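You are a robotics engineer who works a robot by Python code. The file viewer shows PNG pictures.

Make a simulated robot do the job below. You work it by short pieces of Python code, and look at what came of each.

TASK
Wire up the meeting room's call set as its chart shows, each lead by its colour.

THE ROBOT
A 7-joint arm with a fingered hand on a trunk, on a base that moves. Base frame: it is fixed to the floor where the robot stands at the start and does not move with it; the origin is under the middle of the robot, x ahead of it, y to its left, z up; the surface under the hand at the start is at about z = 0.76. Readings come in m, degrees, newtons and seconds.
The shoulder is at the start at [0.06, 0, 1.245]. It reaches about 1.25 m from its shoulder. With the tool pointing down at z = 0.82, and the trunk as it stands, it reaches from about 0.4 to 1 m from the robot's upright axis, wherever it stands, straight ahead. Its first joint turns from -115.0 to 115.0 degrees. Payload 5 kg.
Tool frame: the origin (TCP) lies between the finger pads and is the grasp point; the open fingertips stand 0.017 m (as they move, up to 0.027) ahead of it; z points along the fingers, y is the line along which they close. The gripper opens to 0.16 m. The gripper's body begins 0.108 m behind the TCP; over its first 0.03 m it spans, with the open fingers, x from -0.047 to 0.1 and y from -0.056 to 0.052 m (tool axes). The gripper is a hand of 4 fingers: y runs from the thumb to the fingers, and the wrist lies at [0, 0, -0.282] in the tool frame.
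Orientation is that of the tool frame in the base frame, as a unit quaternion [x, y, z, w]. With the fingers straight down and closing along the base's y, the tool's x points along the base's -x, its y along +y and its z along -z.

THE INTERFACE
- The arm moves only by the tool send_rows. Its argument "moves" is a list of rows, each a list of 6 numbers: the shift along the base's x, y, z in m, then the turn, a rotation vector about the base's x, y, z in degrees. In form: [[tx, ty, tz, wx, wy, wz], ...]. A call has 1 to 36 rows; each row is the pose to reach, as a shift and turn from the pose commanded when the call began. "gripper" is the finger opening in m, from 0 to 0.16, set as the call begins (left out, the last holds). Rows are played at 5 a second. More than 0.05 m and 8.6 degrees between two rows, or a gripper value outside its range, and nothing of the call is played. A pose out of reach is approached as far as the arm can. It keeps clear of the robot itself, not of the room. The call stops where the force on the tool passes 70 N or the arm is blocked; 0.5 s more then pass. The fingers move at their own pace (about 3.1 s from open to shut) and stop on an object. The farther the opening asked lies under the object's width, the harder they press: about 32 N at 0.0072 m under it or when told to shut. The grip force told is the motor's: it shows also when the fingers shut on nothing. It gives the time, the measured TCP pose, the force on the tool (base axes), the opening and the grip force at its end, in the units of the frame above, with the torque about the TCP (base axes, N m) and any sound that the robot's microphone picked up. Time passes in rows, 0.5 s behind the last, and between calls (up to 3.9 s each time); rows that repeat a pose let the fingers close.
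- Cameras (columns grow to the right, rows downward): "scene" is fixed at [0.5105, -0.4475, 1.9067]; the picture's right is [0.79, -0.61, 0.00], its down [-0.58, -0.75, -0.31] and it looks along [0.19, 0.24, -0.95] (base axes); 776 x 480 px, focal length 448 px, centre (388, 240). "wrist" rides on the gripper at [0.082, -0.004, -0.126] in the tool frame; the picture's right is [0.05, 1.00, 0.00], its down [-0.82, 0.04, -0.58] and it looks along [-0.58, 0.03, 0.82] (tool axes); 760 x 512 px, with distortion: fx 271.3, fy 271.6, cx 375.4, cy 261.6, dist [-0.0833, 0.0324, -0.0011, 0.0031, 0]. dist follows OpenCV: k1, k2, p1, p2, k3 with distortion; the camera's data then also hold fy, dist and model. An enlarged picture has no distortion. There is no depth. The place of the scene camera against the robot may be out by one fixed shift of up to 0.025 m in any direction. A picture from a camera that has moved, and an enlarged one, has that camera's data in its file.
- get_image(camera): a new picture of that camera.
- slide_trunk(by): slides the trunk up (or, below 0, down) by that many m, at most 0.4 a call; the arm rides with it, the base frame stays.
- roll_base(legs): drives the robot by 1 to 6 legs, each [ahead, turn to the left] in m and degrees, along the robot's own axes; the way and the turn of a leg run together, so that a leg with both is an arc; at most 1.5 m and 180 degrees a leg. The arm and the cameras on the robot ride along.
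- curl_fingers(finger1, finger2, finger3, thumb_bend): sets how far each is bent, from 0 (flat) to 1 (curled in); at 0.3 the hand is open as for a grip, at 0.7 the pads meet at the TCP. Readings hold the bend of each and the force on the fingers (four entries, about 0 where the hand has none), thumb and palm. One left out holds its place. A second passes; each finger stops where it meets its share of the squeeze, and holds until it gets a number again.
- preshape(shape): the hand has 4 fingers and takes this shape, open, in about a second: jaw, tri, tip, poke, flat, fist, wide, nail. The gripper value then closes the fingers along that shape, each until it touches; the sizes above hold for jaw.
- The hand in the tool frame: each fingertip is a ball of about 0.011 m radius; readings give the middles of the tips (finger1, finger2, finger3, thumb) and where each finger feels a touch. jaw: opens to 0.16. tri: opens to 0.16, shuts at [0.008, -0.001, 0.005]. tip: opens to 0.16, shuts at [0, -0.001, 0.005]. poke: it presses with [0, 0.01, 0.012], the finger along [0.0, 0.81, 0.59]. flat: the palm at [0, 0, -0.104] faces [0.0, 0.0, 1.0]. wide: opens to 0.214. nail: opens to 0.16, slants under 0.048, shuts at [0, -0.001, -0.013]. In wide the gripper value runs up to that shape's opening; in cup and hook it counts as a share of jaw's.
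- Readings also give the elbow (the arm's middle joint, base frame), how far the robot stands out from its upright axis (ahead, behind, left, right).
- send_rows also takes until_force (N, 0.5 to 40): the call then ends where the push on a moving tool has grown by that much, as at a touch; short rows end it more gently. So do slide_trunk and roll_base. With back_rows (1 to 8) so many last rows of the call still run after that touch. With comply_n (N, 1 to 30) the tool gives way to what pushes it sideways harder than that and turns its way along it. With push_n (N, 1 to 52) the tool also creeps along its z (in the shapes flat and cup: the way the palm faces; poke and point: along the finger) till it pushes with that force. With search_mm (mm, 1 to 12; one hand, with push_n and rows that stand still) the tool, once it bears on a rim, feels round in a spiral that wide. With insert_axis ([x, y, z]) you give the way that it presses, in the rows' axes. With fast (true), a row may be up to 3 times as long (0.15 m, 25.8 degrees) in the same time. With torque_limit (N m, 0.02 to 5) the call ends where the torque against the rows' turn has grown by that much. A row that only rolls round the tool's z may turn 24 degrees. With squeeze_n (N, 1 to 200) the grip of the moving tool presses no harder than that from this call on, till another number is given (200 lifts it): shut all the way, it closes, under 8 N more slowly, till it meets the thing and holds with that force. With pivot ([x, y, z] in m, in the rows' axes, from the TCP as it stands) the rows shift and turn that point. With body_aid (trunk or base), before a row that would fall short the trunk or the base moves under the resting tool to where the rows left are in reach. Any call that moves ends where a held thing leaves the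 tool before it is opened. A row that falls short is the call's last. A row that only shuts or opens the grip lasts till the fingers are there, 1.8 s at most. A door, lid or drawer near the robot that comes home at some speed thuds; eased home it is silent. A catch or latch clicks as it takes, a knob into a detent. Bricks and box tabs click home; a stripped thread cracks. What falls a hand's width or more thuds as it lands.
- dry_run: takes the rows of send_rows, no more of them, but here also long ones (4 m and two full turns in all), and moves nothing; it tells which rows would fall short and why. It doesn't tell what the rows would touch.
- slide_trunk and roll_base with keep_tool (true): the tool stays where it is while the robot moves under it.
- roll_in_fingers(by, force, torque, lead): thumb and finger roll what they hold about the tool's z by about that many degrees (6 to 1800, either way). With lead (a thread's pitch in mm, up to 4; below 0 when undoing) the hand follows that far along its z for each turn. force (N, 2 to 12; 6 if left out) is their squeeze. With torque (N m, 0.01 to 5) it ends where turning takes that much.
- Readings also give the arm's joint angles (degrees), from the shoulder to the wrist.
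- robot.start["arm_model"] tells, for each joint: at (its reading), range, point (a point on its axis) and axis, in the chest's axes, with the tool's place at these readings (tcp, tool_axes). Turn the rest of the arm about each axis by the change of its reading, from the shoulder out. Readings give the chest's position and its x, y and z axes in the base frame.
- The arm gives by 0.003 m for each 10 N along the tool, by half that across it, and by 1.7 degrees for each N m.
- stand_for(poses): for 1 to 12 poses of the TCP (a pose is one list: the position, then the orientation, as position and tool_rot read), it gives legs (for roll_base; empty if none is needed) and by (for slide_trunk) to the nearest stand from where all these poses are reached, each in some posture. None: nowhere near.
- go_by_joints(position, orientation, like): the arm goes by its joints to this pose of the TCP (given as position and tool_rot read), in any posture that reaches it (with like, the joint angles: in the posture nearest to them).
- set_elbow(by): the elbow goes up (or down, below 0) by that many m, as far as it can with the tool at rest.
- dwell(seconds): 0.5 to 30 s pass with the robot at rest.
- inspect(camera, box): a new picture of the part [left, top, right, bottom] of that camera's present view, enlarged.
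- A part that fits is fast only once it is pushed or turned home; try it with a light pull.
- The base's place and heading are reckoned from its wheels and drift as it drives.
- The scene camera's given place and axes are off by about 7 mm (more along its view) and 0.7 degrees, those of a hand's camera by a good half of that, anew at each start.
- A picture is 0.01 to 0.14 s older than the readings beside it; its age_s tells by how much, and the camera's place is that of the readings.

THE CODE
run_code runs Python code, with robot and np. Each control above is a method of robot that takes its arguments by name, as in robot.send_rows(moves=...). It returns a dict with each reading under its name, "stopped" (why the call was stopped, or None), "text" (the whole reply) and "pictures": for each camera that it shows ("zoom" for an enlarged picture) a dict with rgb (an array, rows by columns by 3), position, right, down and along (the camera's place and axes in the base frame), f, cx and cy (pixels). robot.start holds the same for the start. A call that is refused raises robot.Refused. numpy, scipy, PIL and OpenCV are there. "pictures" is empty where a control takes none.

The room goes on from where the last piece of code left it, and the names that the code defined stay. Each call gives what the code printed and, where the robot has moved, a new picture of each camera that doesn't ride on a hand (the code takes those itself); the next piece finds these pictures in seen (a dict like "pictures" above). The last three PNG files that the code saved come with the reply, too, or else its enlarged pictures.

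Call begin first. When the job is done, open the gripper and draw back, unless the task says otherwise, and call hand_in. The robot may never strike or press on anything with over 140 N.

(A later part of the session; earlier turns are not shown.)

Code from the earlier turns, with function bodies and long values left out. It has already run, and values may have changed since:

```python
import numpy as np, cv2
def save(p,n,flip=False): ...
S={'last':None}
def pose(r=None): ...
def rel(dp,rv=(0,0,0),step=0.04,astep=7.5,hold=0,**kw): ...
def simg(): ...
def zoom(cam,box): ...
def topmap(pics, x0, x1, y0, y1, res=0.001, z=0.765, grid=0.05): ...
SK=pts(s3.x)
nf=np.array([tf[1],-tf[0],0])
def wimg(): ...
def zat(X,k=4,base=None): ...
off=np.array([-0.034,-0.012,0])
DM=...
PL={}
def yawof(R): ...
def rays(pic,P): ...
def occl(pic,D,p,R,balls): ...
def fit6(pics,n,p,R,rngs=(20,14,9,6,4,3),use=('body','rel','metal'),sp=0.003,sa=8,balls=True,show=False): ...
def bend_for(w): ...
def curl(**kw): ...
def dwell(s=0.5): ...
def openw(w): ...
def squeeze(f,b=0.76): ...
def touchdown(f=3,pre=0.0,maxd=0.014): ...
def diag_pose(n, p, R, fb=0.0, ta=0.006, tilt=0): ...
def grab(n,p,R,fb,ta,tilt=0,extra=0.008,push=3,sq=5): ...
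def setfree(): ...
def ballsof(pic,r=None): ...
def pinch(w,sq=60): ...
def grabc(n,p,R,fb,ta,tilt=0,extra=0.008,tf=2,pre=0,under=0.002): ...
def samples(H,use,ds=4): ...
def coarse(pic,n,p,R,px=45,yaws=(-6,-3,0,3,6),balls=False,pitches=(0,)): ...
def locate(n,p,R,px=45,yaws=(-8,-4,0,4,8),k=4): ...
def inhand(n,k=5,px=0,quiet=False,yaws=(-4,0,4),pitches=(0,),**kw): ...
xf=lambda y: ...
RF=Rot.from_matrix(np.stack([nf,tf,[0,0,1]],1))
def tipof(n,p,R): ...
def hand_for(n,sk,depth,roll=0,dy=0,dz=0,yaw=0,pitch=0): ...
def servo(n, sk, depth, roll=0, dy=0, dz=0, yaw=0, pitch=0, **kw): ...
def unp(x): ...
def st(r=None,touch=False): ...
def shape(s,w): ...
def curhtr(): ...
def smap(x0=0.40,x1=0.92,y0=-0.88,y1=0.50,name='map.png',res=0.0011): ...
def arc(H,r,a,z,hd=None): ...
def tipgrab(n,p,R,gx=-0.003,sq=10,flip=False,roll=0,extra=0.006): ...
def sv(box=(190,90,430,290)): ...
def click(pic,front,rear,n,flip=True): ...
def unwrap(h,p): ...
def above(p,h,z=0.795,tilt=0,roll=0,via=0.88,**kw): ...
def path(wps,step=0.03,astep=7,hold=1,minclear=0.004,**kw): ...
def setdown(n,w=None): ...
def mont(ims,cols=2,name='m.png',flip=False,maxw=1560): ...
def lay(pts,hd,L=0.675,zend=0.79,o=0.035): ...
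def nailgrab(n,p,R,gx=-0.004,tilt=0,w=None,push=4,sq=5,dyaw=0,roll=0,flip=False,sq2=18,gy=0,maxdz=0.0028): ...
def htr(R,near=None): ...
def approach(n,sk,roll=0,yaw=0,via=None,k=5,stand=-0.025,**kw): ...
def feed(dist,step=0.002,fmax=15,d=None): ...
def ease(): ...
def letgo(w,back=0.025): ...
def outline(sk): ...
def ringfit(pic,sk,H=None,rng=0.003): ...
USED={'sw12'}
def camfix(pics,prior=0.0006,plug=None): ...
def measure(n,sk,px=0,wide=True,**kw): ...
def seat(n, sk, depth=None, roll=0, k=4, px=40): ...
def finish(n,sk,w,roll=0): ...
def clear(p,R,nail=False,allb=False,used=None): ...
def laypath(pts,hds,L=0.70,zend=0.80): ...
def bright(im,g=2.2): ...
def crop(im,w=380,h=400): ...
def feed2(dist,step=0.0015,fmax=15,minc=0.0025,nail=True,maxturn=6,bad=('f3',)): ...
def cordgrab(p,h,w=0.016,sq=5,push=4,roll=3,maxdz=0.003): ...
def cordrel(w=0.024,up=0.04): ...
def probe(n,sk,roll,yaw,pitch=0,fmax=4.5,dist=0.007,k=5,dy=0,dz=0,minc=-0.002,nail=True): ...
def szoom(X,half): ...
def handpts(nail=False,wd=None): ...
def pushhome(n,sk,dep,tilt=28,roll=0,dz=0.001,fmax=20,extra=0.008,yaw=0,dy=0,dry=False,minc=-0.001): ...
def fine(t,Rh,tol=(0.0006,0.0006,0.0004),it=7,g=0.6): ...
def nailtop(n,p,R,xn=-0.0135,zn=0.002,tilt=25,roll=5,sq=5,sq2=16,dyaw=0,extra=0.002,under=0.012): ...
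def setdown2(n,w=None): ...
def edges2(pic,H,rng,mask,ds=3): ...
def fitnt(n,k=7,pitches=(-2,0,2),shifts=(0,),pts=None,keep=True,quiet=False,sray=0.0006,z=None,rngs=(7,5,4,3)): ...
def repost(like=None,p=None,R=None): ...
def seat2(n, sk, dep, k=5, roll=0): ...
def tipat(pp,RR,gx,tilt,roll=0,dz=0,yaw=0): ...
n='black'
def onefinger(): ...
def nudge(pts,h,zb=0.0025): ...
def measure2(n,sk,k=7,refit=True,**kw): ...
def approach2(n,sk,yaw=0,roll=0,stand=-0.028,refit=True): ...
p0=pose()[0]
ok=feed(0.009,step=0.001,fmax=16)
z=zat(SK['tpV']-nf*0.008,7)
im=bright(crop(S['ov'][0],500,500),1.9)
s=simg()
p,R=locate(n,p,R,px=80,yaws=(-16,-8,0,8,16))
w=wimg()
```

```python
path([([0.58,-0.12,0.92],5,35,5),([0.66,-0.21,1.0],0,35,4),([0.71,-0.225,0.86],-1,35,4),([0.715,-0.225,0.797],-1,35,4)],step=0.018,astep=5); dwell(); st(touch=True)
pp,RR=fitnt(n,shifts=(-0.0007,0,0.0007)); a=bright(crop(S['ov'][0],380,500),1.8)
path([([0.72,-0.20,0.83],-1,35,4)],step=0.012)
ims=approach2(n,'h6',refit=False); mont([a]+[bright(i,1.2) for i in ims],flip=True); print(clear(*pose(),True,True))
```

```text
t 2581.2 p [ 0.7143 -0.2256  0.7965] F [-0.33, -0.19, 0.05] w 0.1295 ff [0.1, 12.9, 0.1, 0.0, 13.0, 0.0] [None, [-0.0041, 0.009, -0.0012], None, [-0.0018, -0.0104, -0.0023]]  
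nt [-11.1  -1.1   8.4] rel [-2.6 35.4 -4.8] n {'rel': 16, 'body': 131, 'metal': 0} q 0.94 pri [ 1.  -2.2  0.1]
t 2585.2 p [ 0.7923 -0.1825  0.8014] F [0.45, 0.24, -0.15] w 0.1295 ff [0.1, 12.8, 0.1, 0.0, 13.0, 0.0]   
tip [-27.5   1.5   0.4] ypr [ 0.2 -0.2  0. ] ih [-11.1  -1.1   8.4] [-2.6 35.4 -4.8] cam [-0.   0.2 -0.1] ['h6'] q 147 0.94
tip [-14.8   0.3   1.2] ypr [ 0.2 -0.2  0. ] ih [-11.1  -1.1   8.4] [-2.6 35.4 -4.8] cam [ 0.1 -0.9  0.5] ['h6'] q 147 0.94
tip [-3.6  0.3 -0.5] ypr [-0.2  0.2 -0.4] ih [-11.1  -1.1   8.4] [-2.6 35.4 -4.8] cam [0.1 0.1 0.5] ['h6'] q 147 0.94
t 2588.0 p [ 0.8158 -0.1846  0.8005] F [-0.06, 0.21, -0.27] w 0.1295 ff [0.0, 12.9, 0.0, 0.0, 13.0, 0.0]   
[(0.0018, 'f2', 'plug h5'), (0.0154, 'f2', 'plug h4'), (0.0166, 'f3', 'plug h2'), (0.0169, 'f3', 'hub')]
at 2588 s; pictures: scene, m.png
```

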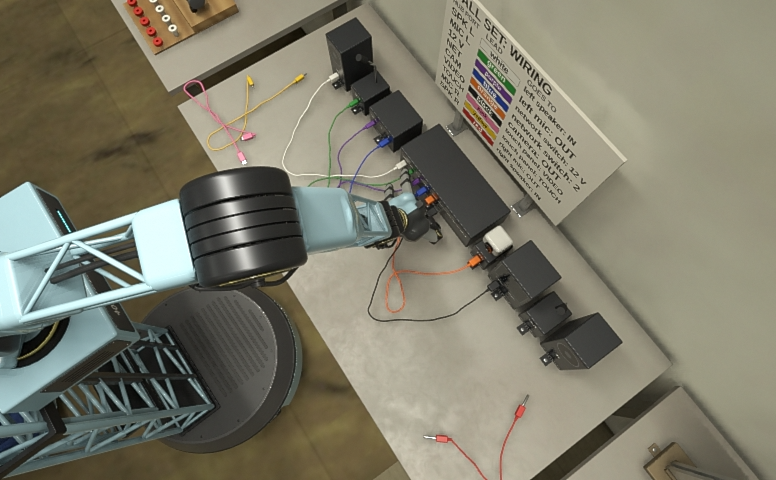

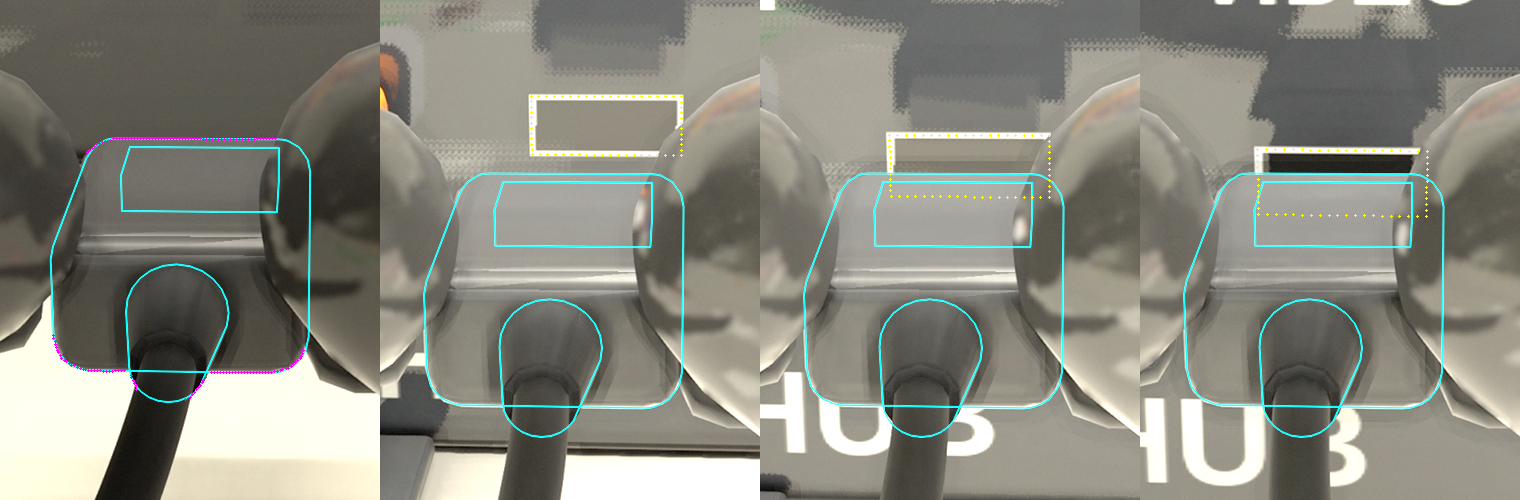

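```python
print(n, pose())
rel(RF.apply([0.001,-0.0003,0.0004]),hold=3)
r=feed(0.009,step=0.001,fmax=9.5)
```

```text
black (array([ 0.8158, -0.1846,  0.8005]), Rotation.from_matrix(array([[-0.8155,  0.0241,  0.5783],
                            [ 0.0484,  0.9985,  0.0266],
                            [-0.5768,  0.0496, -0.8154]])))
1.0:0.0(0.2,-0.0) | 2.0:0.1(0.1,-0.4) | 3.0:0.1(-0.1,-0.3) | 4.0:0.9(0.2,0.3) | 5.0:1.5(0.3,0.3) | 6.0:2.9(0.1,0.3) | 7.0:4.5(0.4,0.6) | 8.0:5.7(0.4,0.7) | 9.0:6.6(-0.0,1.2)
t 2597.2 p [ 0.8231 -0.1869  0.8009] F [-6.55, 0.36, 1.15] w 0.1296 ff [0.1, 14.6, 0.1, 0.0, 15.0, 0.1]
at 2597 s; pictures: scene
```

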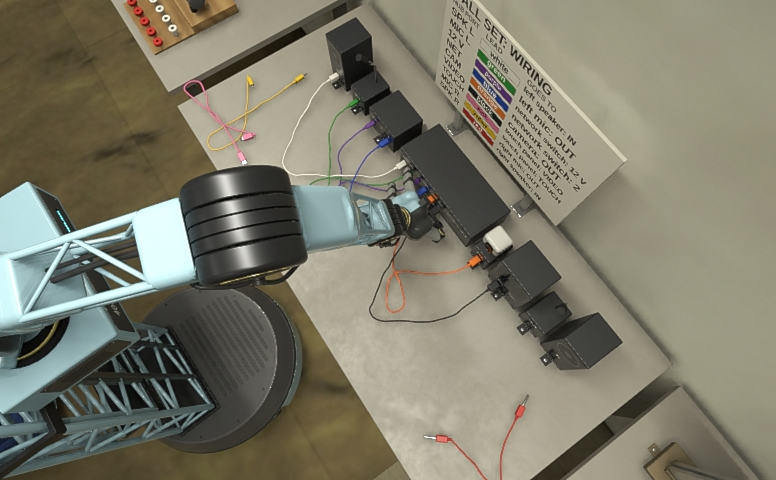

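```python
r=feed(0.009,step=0.001,fmax=16)
```

```text
1.0:6.8(1.3,0.8) | 2.0:7.2(0.6,0.8) | 3.0:10.0(0.1,1.0) | 4.0:12.6(0.3,1.4) | 5.0:12.9(0.2,1.6) | 6.0:12.2(0.8,1.5) | 7.0:10.6(0.0,1.7) | 8.0:10.1(0.1,0.8) snap
t 2604.5 p [ 0.8292 -0.1884  0.8014] F [-10.04, 0.66, 0.83] w 0.1311 ff [0.0, 16.0, 0.0, 0.1, 15.2, 0.1]   snap
at 2605 s; pictures: scene
```

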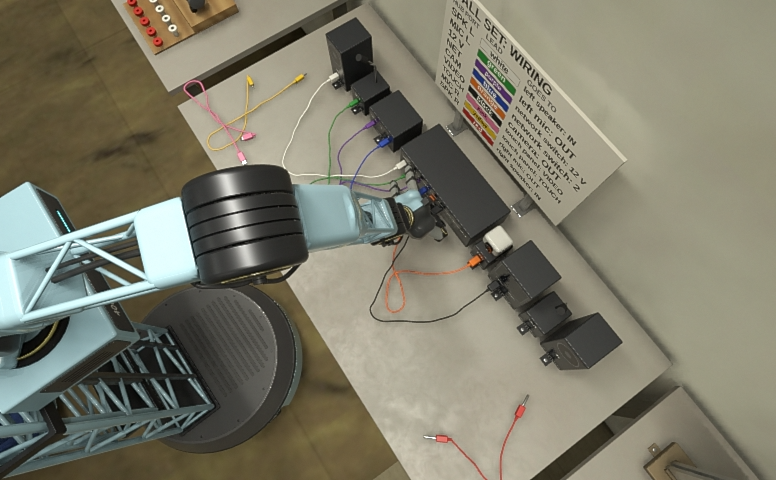

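```python
import os,re,glob
os.chdir('/workdir/runs/start0') if os.path.isdir('/workdir/runs/start0') else None
fs=sorted(glob.glob('h*.py'),key=lambda s:int(re.findall(r'\d+',s)[0]))
defs={}
for f in fs:
    src=open(f).read()
    import ast
    t=ast.parse(src)
    for nd in t.body:
        if isinstance(nd,ast.FunctionDef):
            defs[nd.name]=(f,ast.get_source_segment(src,nd))
def show(*ns):
    for k in ns:
        print('#',defs[k][0]); print(defs[k][1])
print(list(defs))
show('finish','letgo','ease','seat2','feed','feed2','rel','path','above','ori')
```

```text
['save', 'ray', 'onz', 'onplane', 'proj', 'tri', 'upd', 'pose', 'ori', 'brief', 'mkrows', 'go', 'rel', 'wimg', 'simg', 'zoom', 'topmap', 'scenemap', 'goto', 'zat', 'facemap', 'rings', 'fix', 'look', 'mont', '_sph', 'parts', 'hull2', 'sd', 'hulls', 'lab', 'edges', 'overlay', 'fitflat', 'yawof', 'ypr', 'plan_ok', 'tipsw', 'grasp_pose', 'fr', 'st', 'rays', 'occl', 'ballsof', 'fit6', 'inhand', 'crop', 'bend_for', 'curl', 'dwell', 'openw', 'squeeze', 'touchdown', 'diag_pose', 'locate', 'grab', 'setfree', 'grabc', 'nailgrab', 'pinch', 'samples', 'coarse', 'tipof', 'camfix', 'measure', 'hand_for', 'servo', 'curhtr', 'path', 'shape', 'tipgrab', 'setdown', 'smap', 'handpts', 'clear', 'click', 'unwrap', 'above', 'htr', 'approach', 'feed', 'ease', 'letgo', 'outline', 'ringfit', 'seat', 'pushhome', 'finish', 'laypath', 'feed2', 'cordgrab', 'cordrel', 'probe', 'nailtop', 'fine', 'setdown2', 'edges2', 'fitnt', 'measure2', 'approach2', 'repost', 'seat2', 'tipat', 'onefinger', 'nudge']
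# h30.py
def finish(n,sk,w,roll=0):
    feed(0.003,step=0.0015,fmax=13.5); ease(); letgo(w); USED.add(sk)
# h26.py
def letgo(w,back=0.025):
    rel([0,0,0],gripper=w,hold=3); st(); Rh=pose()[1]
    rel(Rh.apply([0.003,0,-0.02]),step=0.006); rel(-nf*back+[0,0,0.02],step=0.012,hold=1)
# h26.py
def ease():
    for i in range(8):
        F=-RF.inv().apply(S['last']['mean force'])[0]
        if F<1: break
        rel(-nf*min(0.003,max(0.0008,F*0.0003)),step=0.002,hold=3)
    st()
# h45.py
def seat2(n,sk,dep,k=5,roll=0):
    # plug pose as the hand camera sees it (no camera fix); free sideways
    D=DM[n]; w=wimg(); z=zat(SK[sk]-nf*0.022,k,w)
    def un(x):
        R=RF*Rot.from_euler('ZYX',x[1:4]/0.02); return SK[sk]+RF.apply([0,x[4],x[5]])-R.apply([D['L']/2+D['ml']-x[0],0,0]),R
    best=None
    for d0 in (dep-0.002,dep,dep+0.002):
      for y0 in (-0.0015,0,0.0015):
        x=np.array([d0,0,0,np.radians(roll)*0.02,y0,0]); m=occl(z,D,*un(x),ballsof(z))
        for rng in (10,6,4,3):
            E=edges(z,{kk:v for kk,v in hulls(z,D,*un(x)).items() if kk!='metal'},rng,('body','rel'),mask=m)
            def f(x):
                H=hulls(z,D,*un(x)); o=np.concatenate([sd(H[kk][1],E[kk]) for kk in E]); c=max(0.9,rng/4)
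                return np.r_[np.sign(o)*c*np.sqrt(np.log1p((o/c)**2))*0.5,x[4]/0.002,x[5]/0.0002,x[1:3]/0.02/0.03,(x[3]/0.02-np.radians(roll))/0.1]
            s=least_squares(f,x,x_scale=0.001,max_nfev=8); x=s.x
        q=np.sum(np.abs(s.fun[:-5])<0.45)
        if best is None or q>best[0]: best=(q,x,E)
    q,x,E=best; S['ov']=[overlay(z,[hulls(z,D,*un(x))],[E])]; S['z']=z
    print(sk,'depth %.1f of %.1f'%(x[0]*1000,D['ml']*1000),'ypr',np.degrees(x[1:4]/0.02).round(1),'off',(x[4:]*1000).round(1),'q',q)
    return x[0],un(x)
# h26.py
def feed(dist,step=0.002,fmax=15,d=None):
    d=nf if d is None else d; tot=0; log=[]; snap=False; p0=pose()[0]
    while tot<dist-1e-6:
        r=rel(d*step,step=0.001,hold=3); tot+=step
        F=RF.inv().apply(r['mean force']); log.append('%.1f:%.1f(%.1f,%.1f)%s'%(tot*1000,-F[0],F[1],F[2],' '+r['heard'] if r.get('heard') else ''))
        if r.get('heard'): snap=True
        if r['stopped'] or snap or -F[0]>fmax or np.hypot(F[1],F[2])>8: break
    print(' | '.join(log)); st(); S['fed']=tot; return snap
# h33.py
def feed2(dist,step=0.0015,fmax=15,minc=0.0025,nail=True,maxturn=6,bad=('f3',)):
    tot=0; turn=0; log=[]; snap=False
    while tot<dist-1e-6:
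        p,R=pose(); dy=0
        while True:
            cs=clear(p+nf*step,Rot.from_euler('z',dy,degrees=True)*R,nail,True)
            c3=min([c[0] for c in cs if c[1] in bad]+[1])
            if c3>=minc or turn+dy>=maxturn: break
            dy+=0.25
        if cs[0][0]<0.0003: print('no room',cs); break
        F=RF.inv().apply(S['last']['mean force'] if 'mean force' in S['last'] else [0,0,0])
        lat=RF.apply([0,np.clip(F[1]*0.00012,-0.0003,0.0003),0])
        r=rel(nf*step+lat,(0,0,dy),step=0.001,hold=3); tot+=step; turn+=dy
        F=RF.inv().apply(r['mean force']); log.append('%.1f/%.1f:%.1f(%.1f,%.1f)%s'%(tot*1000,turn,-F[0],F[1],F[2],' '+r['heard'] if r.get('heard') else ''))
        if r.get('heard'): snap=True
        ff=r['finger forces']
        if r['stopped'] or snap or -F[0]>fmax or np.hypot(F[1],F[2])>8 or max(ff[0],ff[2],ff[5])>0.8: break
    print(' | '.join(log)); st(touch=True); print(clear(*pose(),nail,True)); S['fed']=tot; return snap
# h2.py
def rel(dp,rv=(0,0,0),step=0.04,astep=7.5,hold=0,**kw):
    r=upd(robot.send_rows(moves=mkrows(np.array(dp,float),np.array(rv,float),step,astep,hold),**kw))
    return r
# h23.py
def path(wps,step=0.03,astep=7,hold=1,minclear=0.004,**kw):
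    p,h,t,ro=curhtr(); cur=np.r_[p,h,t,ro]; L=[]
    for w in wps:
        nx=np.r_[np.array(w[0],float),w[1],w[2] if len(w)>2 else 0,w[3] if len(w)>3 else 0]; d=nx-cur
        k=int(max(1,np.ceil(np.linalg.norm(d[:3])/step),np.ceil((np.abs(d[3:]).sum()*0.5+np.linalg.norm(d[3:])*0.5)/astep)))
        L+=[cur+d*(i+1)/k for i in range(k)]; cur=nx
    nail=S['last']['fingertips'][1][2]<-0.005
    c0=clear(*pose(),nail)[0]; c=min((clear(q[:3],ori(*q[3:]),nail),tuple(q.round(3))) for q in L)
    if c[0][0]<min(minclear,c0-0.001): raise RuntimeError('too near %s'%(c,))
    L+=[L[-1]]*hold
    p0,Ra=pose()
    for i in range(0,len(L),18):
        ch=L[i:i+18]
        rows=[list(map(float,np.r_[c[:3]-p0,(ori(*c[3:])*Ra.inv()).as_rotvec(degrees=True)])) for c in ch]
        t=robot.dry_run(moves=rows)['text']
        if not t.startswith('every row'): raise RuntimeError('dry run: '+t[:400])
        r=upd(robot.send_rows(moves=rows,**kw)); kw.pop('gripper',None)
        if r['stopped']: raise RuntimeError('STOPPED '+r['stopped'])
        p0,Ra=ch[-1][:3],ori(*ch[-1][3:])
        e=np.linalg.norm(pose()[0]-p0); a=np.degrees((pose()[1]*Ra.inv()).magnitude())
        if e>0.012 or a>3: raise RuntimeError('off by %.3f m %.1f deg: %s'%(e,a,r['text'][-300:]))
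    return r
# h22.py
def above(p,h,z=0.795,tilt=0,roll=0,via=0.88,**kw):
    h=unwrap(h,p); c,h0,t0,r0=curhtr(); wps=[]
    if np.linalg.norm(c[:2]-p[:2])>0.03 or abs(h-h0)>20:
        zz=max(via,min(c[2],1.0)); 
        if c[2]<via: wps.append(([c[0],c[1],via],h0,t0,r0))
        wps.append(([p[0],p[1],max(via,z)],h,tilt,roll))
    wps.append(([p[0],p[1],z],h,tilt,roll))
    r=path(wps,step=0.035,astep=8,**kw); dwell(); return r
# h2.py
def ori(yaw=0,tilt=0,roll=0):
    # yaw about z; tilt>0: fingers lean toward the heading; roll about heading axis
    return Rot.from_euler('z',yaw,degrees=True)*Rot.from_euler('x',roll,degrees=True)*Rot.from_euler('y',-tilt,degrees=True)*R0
at 2605 s; pictures: none, as the robot has not moved
```

```python
finish(n,'h6',0.017)
d,_=seat2(n,'h6',DM[n]['ml'])
save(S['ov'][0][::-1,::-1] if isinstance(S['ov'][0],np.ndarray) else S['ov'][0],'ov.png') if False else None
show('save','mont','nailgrab','nailtop','setdown','laypath','locate','approach2','fitnt','measure2','click','clear')
```

```text
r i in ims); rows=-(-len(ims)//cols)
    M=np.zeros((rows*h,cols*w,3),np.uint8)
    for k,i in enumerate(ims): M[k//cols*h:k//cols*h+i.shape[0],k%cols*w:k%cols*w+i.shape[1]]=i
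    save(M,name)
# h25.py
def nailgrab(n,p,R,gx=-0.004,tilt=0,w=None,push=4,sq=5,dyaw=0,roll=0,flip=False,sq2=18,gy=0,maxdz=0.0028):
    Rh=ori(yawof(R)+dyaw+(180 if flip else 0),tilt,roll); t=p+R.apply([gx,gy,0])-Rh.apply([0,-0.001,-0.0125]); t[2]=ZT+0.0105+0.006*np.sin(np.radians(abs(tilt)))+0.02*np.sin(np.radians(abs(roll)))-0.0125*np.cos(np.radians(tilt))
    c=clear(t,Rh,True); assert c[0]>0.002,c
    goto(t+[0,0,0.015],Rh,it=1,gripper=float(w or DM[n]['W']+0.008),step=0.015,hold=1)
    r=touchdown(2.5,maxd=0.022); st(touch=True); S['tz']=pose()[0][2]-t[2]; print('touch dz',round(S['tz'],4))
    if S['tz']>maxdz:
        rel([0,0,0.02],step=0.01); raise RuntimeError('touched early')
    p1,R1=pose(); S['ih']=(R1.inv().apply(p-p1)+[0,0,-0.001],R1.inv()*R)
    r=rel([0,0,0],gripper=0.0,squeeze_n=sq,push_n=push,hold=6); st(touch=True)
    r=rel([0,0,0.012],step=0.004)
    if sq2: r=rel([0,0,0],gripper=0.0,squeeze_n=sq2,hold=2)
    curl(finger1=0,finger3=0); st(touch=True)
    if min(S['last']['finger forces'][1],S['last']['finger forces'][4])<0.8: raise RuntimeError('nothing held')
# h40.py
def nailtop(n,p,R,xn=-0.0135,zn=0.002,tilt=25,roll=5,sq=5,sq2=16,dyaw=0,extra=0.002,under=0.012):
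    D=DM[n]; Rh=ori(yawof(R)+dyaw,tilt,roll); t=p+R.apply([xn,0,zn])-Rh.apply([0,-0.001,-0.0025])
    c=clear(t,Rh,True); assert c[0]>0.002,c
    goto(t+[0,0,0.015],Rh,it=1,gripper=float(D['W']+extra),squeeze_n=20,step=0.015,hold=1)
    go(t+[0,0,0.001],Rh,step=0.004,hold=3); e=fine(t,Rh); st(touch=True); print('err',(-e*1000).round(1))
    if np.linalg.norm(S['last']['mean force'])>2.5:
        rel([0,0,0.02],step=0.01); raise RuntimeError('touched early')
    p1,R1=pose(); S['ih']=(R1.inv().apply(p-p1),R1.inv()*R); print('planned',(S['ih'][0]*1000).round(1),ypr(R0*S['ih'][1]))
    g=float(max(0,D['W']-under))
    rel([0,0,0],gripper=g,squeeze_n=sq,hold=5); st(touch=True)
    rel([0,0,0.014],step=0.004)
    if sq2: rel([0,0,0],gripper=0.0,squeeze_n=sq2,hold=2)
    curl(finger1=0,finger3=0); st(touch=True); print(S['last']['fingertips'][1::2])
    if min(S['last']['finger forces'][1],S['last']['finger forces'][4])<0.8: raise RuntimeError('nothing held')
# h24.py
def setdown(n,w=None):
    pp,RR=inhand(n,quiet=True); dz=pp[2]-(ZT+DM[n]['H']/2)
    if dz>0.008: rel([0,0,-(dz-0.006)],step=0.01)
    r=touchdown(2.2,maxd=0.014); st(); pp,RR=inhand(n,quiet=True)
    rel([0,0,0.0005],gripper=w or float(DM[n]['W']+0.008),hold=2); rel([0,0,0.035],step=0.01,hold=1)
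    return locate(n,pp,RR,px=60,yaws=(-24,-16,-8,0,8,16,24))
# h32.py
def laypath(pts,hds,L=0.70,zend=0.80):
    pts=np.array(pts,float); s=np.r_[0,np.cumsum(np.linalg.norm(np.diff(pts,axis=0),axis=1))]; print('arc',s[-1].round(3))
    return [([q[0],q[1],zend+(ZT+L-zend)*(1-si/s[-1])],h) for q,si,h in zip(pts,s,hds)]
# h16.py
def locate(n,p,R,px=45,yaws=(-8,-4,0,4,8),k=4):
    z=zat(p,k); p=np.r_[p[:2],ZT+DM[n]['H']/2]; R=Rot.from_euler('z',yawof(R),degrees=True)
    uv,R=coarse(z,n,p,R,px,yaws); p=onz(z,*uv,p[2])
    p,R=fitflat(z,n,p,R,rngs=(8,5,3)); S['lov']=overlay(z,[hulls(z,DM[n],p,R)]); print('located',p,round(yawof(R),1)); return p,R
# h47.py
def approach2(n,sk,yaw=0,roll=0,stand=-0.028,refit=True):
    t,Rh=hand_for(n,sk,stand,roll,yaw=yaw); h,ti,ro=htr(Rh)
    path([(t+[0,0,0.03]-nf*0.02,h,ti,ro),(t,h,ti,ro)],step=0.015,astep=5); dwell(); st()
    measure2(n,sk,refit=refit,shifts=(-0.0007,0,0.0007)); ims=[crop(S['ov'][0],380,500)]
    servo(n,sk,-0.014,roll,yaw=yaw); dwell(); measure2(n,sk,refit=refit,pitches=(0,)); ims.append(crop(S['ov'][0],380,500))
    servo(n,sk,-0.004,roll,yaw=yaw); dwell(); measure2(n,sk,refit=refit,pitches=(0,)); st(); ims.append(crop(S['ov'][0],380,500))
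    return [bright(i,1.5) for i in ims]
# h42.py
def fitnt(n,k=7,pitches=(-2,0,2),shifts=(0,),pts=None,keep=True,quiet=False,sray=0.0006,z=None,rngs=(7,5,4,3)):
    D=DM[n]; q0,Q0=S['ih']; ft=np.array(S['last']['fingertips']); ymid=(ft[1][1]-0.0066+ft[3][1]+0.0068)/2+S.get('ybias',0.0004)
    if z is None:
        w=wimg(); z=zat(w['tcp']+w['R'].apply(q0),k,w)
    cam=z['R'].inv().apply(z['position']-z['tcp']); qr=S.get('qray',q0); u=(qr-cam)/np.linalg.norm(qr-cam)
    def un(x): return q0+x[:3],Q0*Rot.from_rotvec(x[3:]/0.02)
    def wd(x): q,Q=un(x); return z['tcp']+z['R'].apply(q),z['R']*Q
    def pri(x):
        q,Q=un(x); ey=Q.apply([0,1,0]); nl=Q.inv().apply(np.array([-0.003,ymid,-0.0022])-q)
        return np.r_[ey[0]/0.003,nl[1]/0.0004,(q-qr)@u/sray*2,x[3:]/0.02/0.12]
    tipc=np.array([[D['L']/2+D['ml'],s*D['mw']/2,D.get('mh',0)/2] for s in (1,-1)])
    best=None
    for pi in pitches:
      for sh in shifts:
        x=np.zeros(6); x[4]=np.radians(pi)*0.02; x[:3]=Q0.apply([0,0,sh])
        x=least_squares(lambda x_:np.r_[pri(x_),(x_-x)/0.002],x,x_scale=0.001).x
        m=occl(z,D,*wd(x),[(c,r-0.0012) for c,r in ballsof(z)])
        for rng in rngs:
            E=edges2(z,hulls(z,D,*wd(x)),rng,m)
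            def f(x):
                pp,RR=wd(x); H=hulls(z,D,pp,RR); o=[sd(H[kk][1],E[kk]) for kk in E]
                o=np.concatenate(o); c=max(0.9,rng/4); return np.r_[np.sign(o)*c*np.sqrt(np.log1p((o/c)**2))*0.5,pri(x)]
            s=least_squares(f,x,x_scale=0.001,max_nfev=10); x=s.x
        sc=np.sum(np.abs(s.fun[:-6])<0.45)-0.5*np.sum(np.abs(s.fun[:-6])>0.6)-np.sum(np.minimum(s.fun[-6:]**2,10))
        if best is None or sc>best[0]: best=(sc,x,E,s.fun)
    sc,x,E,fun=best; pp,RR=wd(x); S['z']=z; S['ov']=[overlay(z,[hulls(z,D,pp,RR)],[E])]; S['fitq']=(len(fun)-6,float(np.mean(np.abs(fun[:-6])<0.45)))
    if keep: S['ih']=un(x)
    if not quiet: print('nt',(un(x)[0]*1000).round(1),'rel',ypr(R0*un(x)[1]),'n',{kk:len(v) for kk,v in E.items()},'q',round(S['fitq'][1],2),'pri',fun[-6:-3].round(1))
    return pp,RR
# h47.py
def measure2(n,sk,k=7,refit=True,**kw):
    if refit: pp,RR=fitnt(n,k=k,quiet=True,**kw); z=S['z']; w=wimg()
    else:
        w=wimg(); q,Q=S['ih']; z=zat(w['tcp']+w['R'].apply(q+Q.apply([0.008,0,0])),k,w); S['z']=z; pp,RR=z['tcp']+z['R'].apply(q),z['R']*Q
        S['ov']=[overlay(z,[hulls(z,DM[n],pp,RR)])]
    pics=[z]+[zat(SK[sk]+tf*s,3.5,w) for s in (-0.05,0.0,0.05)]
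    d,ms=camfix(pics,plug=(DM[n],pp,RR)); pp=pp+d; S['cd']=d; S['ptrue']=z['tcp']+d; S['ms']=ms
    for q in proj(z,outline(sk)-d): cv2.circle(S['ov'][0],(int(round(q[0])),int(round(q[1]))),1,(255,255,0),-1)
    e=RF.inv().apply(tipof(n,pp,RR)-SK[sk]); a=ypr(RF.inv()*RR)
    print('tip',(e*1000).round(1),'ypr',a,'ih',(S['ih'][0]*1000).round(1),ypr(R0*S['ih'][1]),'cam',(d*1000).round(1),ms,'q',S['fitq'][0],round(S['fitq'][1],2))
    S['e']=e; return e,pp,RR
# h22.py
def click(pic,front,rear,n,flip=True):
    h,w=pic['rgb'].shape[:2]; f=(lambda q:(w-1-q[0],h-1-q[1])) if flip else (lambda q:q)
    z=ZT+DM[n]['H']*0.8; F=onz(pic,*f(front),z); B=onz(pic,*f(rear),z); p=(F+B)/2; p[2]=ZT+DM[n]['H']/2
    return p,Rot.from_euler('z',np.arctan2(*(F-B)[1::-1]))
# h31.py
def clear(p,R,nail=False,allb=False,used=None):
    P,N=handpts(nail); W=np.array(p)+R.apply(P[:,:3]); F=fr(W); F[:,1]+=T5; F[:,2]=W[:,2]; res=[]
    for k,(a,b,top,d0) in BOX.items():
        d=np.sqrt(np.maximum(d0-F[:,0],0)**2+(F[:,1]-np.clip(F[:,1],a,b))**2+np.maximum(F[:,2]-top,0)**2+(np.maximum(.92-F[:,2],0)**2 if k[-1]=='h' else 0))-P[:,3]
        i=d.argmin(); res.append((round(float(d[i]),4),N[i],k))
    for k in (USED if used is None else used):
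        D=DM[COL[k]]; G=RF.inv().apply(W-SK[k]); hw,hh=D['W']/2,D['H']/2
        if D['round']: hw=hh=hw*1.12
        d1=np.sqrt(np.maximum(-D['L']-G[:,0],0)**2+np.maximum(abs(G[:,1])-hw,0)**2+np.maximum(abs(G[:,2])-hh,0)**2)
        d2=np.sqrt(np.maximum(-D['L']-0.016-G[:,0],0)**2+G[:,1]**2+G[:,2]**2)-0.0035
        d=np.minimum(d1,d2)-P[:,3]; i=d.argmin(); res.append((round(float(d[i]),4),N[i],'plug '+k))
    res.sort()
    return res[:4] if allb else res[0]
at 2613 s; pictures: scene, 3460_zoom.png
```

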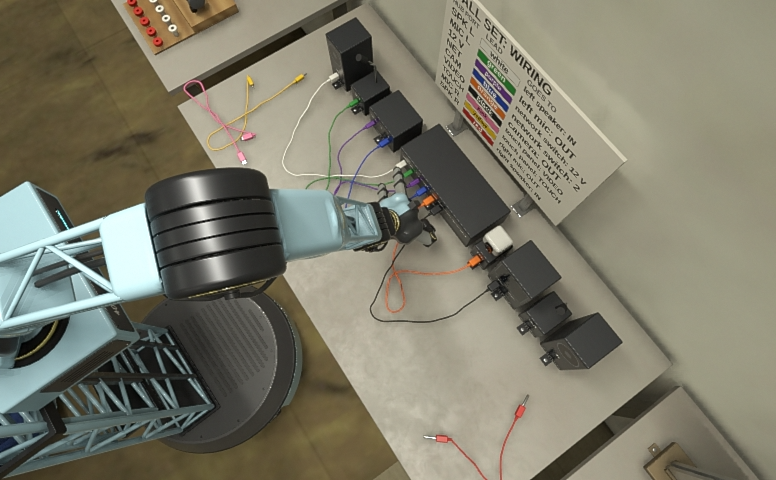

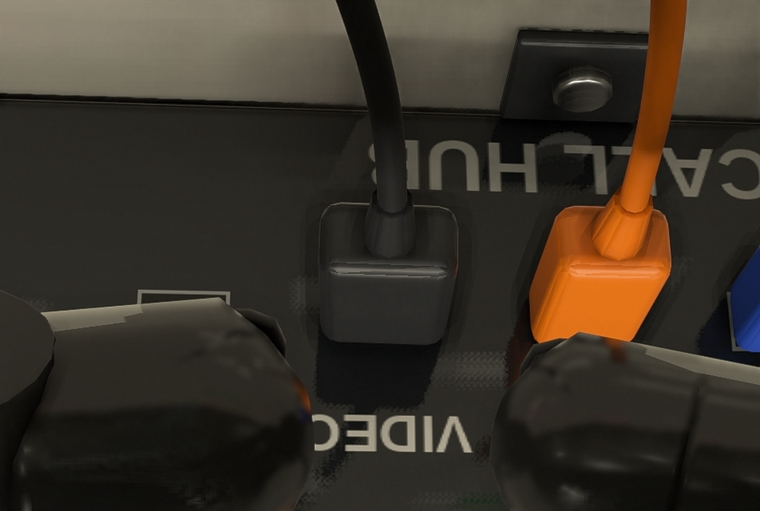

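```python
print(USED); show('smap','topmap','mont','shape','hand_for','servo','approach','inhand','pushhome','cordgrab','cordrel','unwrap','repost')
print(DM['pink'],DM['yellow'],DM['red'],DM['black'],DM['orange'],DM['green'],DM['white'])
```

```text
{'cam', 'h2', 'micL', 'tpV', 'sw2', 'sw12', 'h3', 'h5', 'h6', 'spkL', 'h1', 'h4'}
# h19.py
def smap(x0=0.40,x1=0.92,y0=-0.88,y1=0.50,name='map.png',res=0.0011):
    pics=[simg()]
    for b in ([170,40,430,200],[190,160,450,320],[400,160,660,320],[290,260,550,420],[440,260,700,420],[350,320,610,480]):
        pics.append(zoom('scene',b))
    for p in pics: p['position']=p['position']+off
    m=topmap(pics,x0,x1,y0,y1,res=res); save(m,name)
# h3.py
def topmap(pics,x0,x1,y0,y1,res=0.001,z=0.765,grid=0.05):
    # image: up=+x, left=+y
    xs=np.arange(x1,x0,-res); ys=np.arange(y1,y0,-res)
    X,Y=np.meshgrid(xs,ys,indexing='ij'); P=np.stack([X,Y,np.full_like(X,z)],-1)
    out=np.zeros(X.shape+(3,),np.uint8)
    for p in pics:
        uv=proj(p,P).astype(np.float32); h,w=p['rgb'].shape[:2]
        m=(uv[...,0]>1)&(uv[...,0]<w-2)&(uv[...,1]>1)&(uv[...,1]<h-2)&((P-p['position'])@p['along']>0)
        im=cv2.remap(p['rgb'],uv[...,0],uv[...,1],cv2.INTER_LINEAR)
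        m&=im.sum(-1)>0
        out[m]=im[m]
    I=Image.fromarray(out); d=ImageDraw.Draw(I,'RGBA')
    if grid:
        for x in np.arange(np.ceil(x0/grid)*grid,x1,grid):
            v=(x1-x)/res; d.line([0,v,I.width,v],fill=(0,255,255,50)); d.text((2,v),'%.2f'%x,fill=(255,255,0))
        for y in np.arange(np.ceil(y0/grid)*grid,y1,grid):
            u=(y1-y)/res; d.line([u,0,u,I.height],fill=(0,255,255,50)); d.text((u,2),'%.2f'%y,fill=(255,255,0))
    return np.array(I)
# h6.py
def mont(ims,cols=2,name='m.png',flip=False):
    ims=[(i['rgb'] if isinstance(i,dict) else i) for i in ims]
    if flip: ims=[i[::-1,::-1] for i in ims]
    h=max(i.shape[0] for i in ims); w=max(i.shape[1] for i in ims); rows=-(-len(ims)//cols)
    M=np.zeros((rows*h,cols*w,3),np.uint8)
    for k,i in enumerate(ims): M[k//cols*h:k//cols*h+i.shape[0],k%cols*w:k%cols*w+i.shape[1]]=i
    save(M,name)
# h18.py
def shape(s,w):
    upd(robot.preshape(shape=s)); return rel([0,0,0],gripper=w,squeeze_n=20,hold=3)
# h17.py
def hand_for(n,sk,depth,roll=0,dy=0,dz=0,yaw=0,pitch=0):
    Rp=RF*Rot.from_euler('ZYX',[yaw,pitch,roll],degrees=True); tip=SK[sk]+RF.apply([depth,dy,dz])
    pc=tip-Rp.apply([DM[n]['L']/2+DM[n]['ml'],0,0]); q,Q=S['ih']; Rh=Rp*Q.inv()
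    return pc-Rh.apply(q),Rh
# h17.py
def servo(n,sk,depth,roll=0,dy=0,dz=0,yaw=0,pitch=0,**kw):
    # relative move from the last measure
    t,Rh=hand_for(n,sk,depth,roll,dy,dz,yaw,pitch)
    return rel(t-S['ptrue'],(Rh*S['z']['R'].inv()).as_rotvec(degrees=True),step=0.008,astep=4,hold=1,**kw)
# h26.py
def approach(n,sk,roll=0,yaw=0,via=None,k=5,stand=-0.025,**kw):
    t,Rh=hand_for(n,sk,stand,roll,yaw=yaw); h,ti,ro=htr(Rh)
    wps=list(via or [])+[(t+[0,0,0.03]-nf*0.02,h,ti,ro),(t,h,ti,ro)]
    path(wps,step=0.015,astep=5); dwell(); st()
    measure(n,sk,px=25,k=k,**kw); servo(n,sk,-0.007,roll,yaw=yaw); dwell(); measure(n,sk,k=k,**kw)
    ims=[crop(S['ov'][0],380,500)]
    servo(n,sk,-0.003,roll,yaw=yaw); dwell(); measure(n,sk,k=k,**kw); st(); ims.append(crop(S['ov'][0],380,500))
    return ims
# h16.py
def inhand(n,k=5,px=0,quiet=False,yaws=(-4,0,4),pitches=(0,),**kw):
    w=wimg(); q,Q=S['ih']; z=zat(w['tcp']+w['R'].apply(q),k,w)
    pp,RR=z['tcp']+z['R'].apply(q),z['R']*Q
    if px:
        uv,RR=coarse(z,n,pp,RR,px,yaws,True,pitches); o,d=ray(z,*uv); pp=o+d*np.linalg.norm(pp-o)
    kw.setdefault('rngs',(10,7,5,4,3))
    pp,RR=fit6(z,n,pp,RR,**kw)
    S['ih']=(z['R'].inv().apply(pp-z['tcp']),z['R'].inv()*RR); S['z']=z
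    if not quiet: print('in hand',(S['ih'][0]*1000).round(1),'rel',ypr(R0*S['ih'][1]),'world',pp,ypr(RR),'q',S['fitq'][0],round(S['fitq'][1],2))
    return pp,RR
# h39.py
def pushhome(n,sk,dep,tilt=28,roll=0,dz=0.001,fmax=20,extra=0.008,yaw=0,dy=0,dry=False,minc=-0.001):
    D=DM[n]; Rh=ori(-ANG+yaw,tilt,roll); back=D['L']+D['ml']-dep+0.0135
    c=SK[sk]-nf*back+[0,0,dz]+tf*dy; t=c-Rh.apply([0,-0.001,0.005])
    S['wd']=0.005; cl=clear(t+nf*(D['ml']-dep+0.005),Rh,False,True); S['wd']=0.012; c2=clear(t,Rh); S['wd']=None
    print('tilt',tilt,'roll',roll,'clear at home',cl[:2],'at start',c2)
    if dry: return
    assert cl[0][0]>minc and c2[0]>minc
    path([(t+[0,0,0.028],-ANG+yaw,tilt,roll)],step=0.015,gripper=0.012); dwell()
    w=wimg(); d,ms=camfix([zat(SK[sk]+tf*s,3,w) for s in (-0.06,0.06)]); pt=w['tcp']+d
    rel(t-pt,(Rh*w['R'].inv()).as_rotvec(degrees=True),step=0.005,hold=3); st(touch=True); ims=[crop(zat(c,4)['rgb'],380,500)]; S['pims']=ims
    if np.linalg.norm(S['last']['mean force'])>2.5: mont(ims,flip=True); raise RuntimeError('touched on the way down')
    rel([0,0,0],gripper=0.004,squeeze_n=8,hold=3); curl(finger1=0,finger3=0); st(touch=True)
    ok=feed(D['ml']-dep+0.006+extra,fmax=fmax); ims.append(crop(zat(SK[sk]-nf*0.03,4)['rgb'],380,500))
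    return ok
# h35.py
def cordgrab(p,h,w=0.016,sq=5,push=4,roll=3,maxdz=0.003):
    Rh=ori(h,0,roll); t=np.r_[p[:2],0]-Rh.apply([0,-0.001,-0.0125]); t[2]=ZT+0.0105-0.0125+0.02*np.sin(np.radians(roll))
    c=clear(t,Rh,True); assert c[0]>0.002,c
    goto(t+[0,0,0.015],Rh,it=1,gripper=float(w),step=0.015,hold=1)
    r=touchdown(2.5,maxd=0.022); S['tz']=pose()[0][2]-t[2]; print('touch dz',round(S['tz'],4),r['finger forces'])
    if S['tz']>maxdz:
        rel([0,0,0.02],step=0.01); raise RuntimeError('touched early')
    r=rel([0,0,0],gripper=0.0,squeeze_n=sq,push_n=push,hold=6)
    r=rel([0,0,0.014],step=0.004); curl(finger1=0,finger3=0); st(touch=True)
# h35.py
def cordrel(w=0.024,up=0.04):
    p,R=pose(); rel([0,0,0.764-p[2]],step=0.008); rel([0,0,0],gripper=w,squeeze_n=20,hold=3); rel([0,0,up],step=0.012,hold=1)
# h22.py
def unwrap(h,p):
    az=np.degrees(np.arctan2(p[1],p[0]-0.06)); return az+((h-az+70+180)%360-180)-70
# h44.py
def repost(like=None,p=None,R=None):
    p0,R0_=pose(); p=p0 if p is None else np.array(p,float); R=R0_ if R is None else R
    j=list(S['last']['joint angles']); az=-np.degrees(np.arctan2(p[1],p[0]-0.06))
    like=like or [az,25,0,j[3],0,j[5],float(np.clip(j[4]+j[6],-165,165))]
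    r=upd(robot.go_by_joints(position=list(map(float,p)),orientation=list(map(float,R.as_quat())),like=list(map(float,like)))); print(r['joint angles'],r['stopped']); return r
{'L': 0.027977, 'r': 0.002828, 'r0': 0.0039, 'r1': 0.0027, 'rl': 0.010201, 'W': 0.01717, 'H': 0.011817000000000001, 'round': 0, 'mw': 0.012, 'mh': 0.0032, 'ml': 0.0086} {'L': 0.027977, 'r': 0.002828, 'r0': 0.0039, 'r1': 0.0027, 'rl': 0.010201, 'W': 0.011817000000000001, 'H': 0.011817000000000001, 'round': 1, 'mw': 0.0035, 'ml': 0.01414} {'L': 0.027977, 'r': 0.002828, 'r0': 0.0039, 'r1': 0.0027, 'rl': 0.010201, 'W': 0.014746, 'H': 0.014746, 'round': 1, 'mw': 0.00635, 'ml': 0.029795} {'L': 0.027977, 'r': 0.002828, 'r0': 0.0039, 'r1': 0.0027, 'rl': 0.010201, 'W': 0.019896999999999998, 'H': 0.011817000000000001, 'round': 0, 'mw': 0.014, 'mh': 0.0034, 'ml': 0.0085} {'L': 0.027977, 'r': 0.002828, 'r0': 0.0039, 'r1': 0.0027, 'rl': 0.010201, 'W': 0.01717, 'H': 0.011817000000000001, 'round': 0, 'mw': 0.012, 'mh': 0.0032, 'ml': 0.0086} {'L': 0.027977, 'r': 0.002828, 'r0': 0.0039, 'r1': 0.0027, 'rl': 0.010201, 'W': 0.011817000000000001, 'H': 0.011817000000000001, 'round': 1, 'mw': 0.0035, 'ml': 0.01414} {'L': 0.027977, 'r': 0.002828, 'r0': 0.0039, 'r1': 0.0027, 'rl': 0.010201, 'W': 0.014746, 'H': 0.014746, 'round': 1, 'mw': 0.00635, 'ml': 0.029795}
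at 2613 s; pictures: none, as the robot has not moved
```

```python
p,h,t,ro=curhtr(); print(p,h,t,ro,S['last']['joint angles'])
path([(p+[-0.04,0,0.07],h,20,0),([0.62,-0.15,0.97],0,0,0)],gripper=0.03)
print(S['last']['joint angles'])
s=simg(); zs=[s]+[zoom('scene',b) for b in ([170,60,330,180],)]
for q in zs: q['position']=q['position']+off
save(topmap(zs,0.42,0.88,0.15,0.56,res=0.0005),'left.png')
smap()
```

```text
[ 0.7902 -0.1856  0.8352] -1.5226924004781779 35.382605787652146 2.7719681170066157 [34.1, 59.0, 18.5, 108.4, -6.0, -17.4, -110.1]
[17.9, 36.3, 3.0, 116.3, -3.0, 27.6, -102.5]
at 2616 s; pictures: scene, left.png, map.png
```

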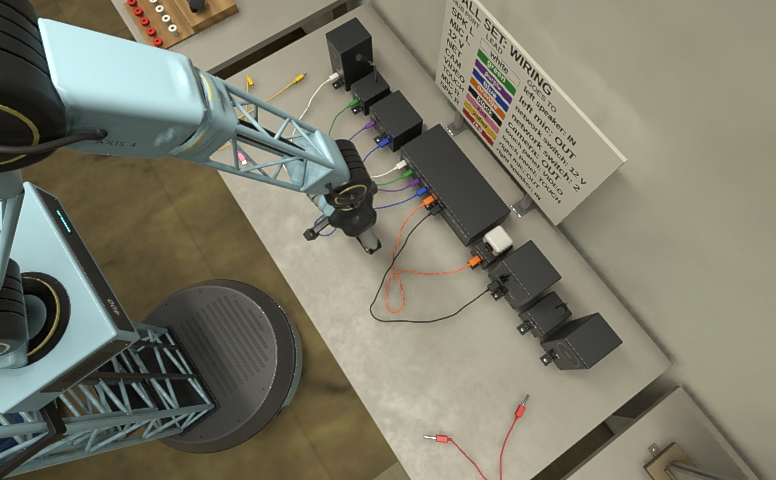

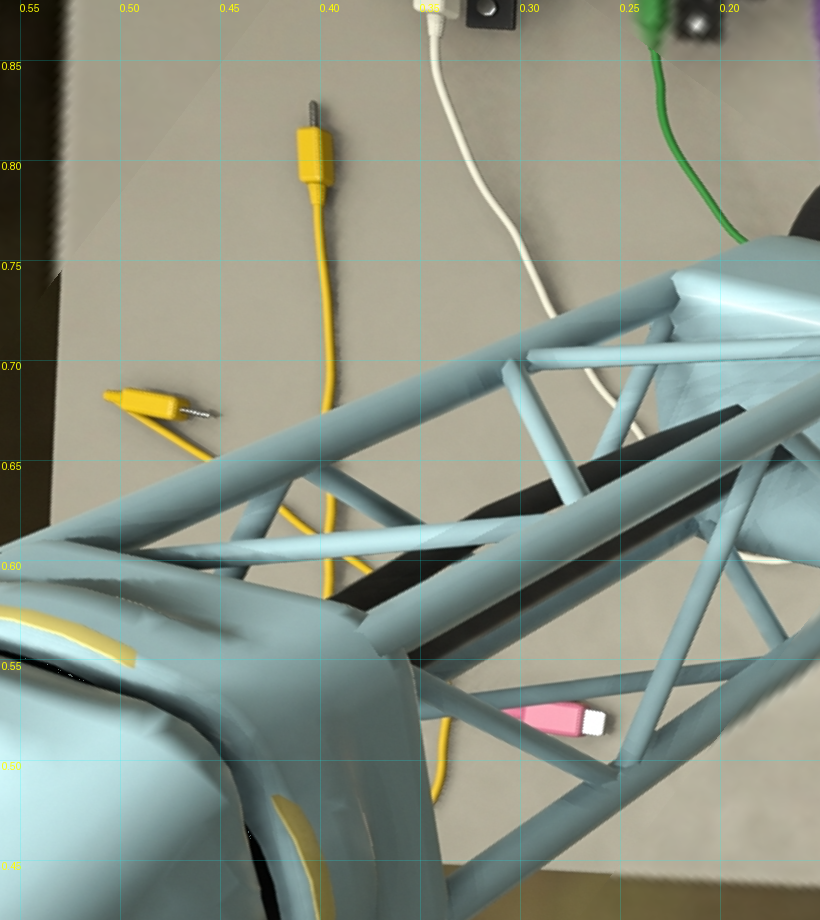

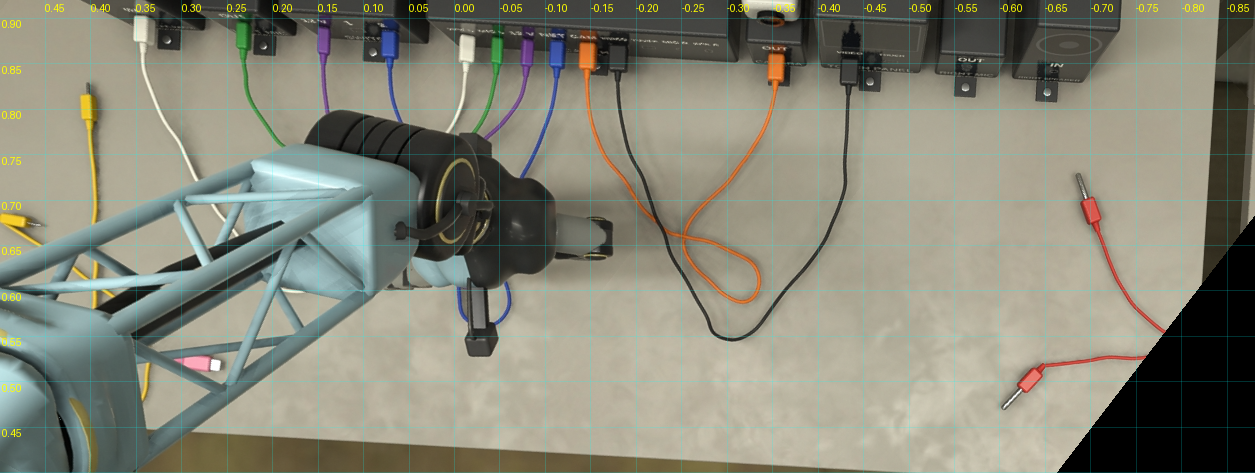

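```python
n='pink'; p,R=PL['pink'][0]; print(p,yawof(R))
above(p,yawof(R),z=0.90,via=0.95,gripper=0.028)
w=wimg(); save(w['rgb'][::-1,::-1],'w.png')
save(topmap([w],0.42,0.74,0.2,0.58,res=0.0005),'left.png')
print(S['last']['joint angles'])
```

```text
[0.5225 0.2825 0.7669] -98.87552784976288
[-47.5, 43.6, -19.2, 121.1, 38.7, 21.1, 5.5]
at 2620 s; pictures: scene, w.png, left.png
```

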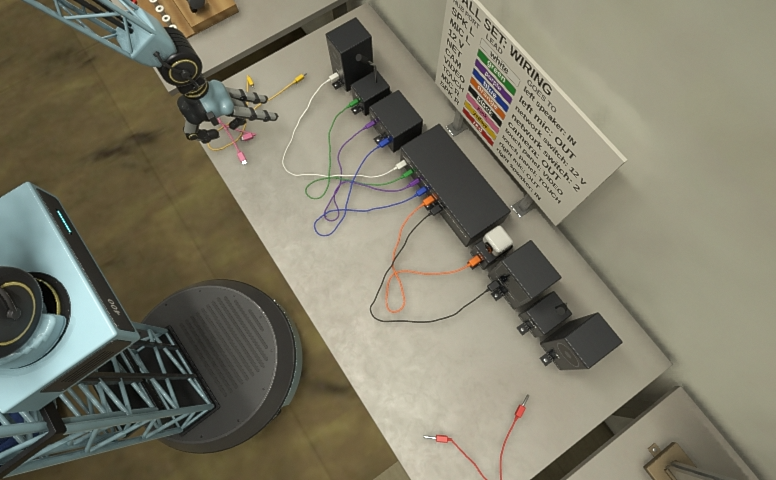

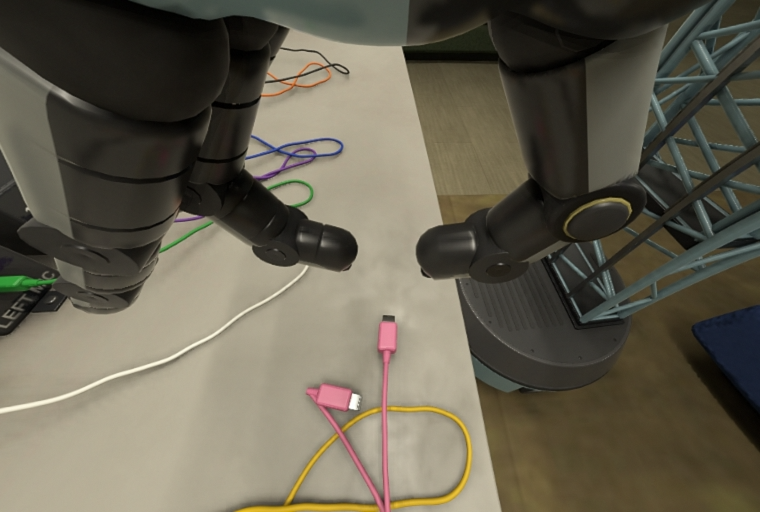

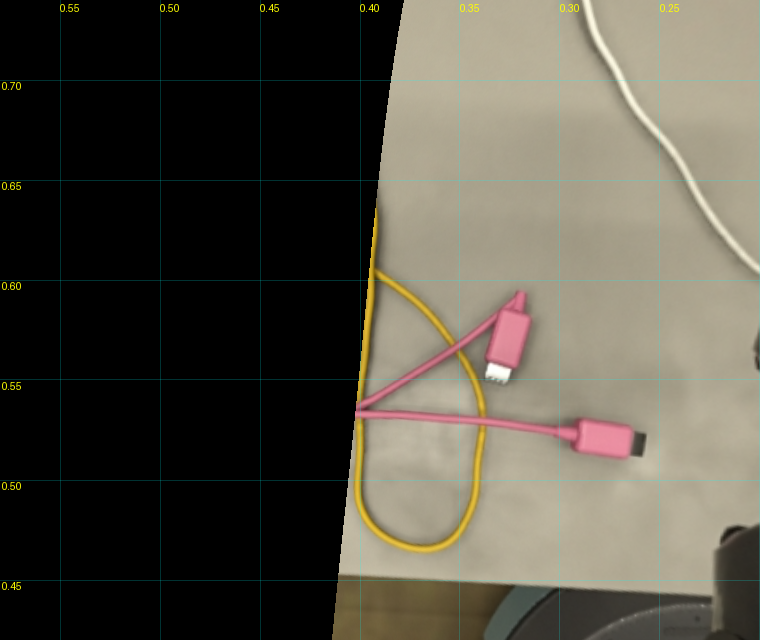

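```python
above(p,yawof(R),z=0.80,gripper=0.028)
p,R=locate(n,p,R); ims=[crop(S['lov'],380,500)]
nailgrab(n,p,R,gx=-0.002,roll=2.5)
pp,RR=inhand(n); ims.append(crop(S['ov'][0],380,500))
mont(ims,flip=True)
```

```text
located [0.5221 0.28   0.7669] -98.8
t 2627.4 p [0.5252 0.2814 0.7593] F [-0.4, 0.0, -0.8] w 0.0252 ff [0.0, 0.0, 0.1, 0.0, 0.0, 0.0] None STOP stopped in row 17: the force on the tool changed by as much  
touch dz -0.0006
t 2630.1 p [0.5267 0.2815 0.76  ] F [2.13, -0.36, 5.12] w 0.0132 ff [2.5, 4.4, 2.5, 0.0, 4.2, 0.0] [[0.0297, 0.1075, 0.0071], [0.0003, 0.0067, -0.012], [-0.0293, 0.1084, 0.0057], [0.0004, -0.0093, -0.0144]]  
t 2633.0 p [0.5264 0.2825 0.7705] F [0.38, -0.33, -0.32] w 0.1285 ff [0.1, 15.8, 0.0, 0.0, 15.9, 0.0] [None, [-0.0004, 0.0068, -0.0136], None, [0.0002, -0.01, -0.0137]]  
in hand [  0.9  -1.8 -13.2] rel [1.6 9.1 0. ] world [0.524  0.2833 0.7837] [-96.9   9.2   2.4] q 109 0.72
at 2633 s; pictures: scene, m.png
```

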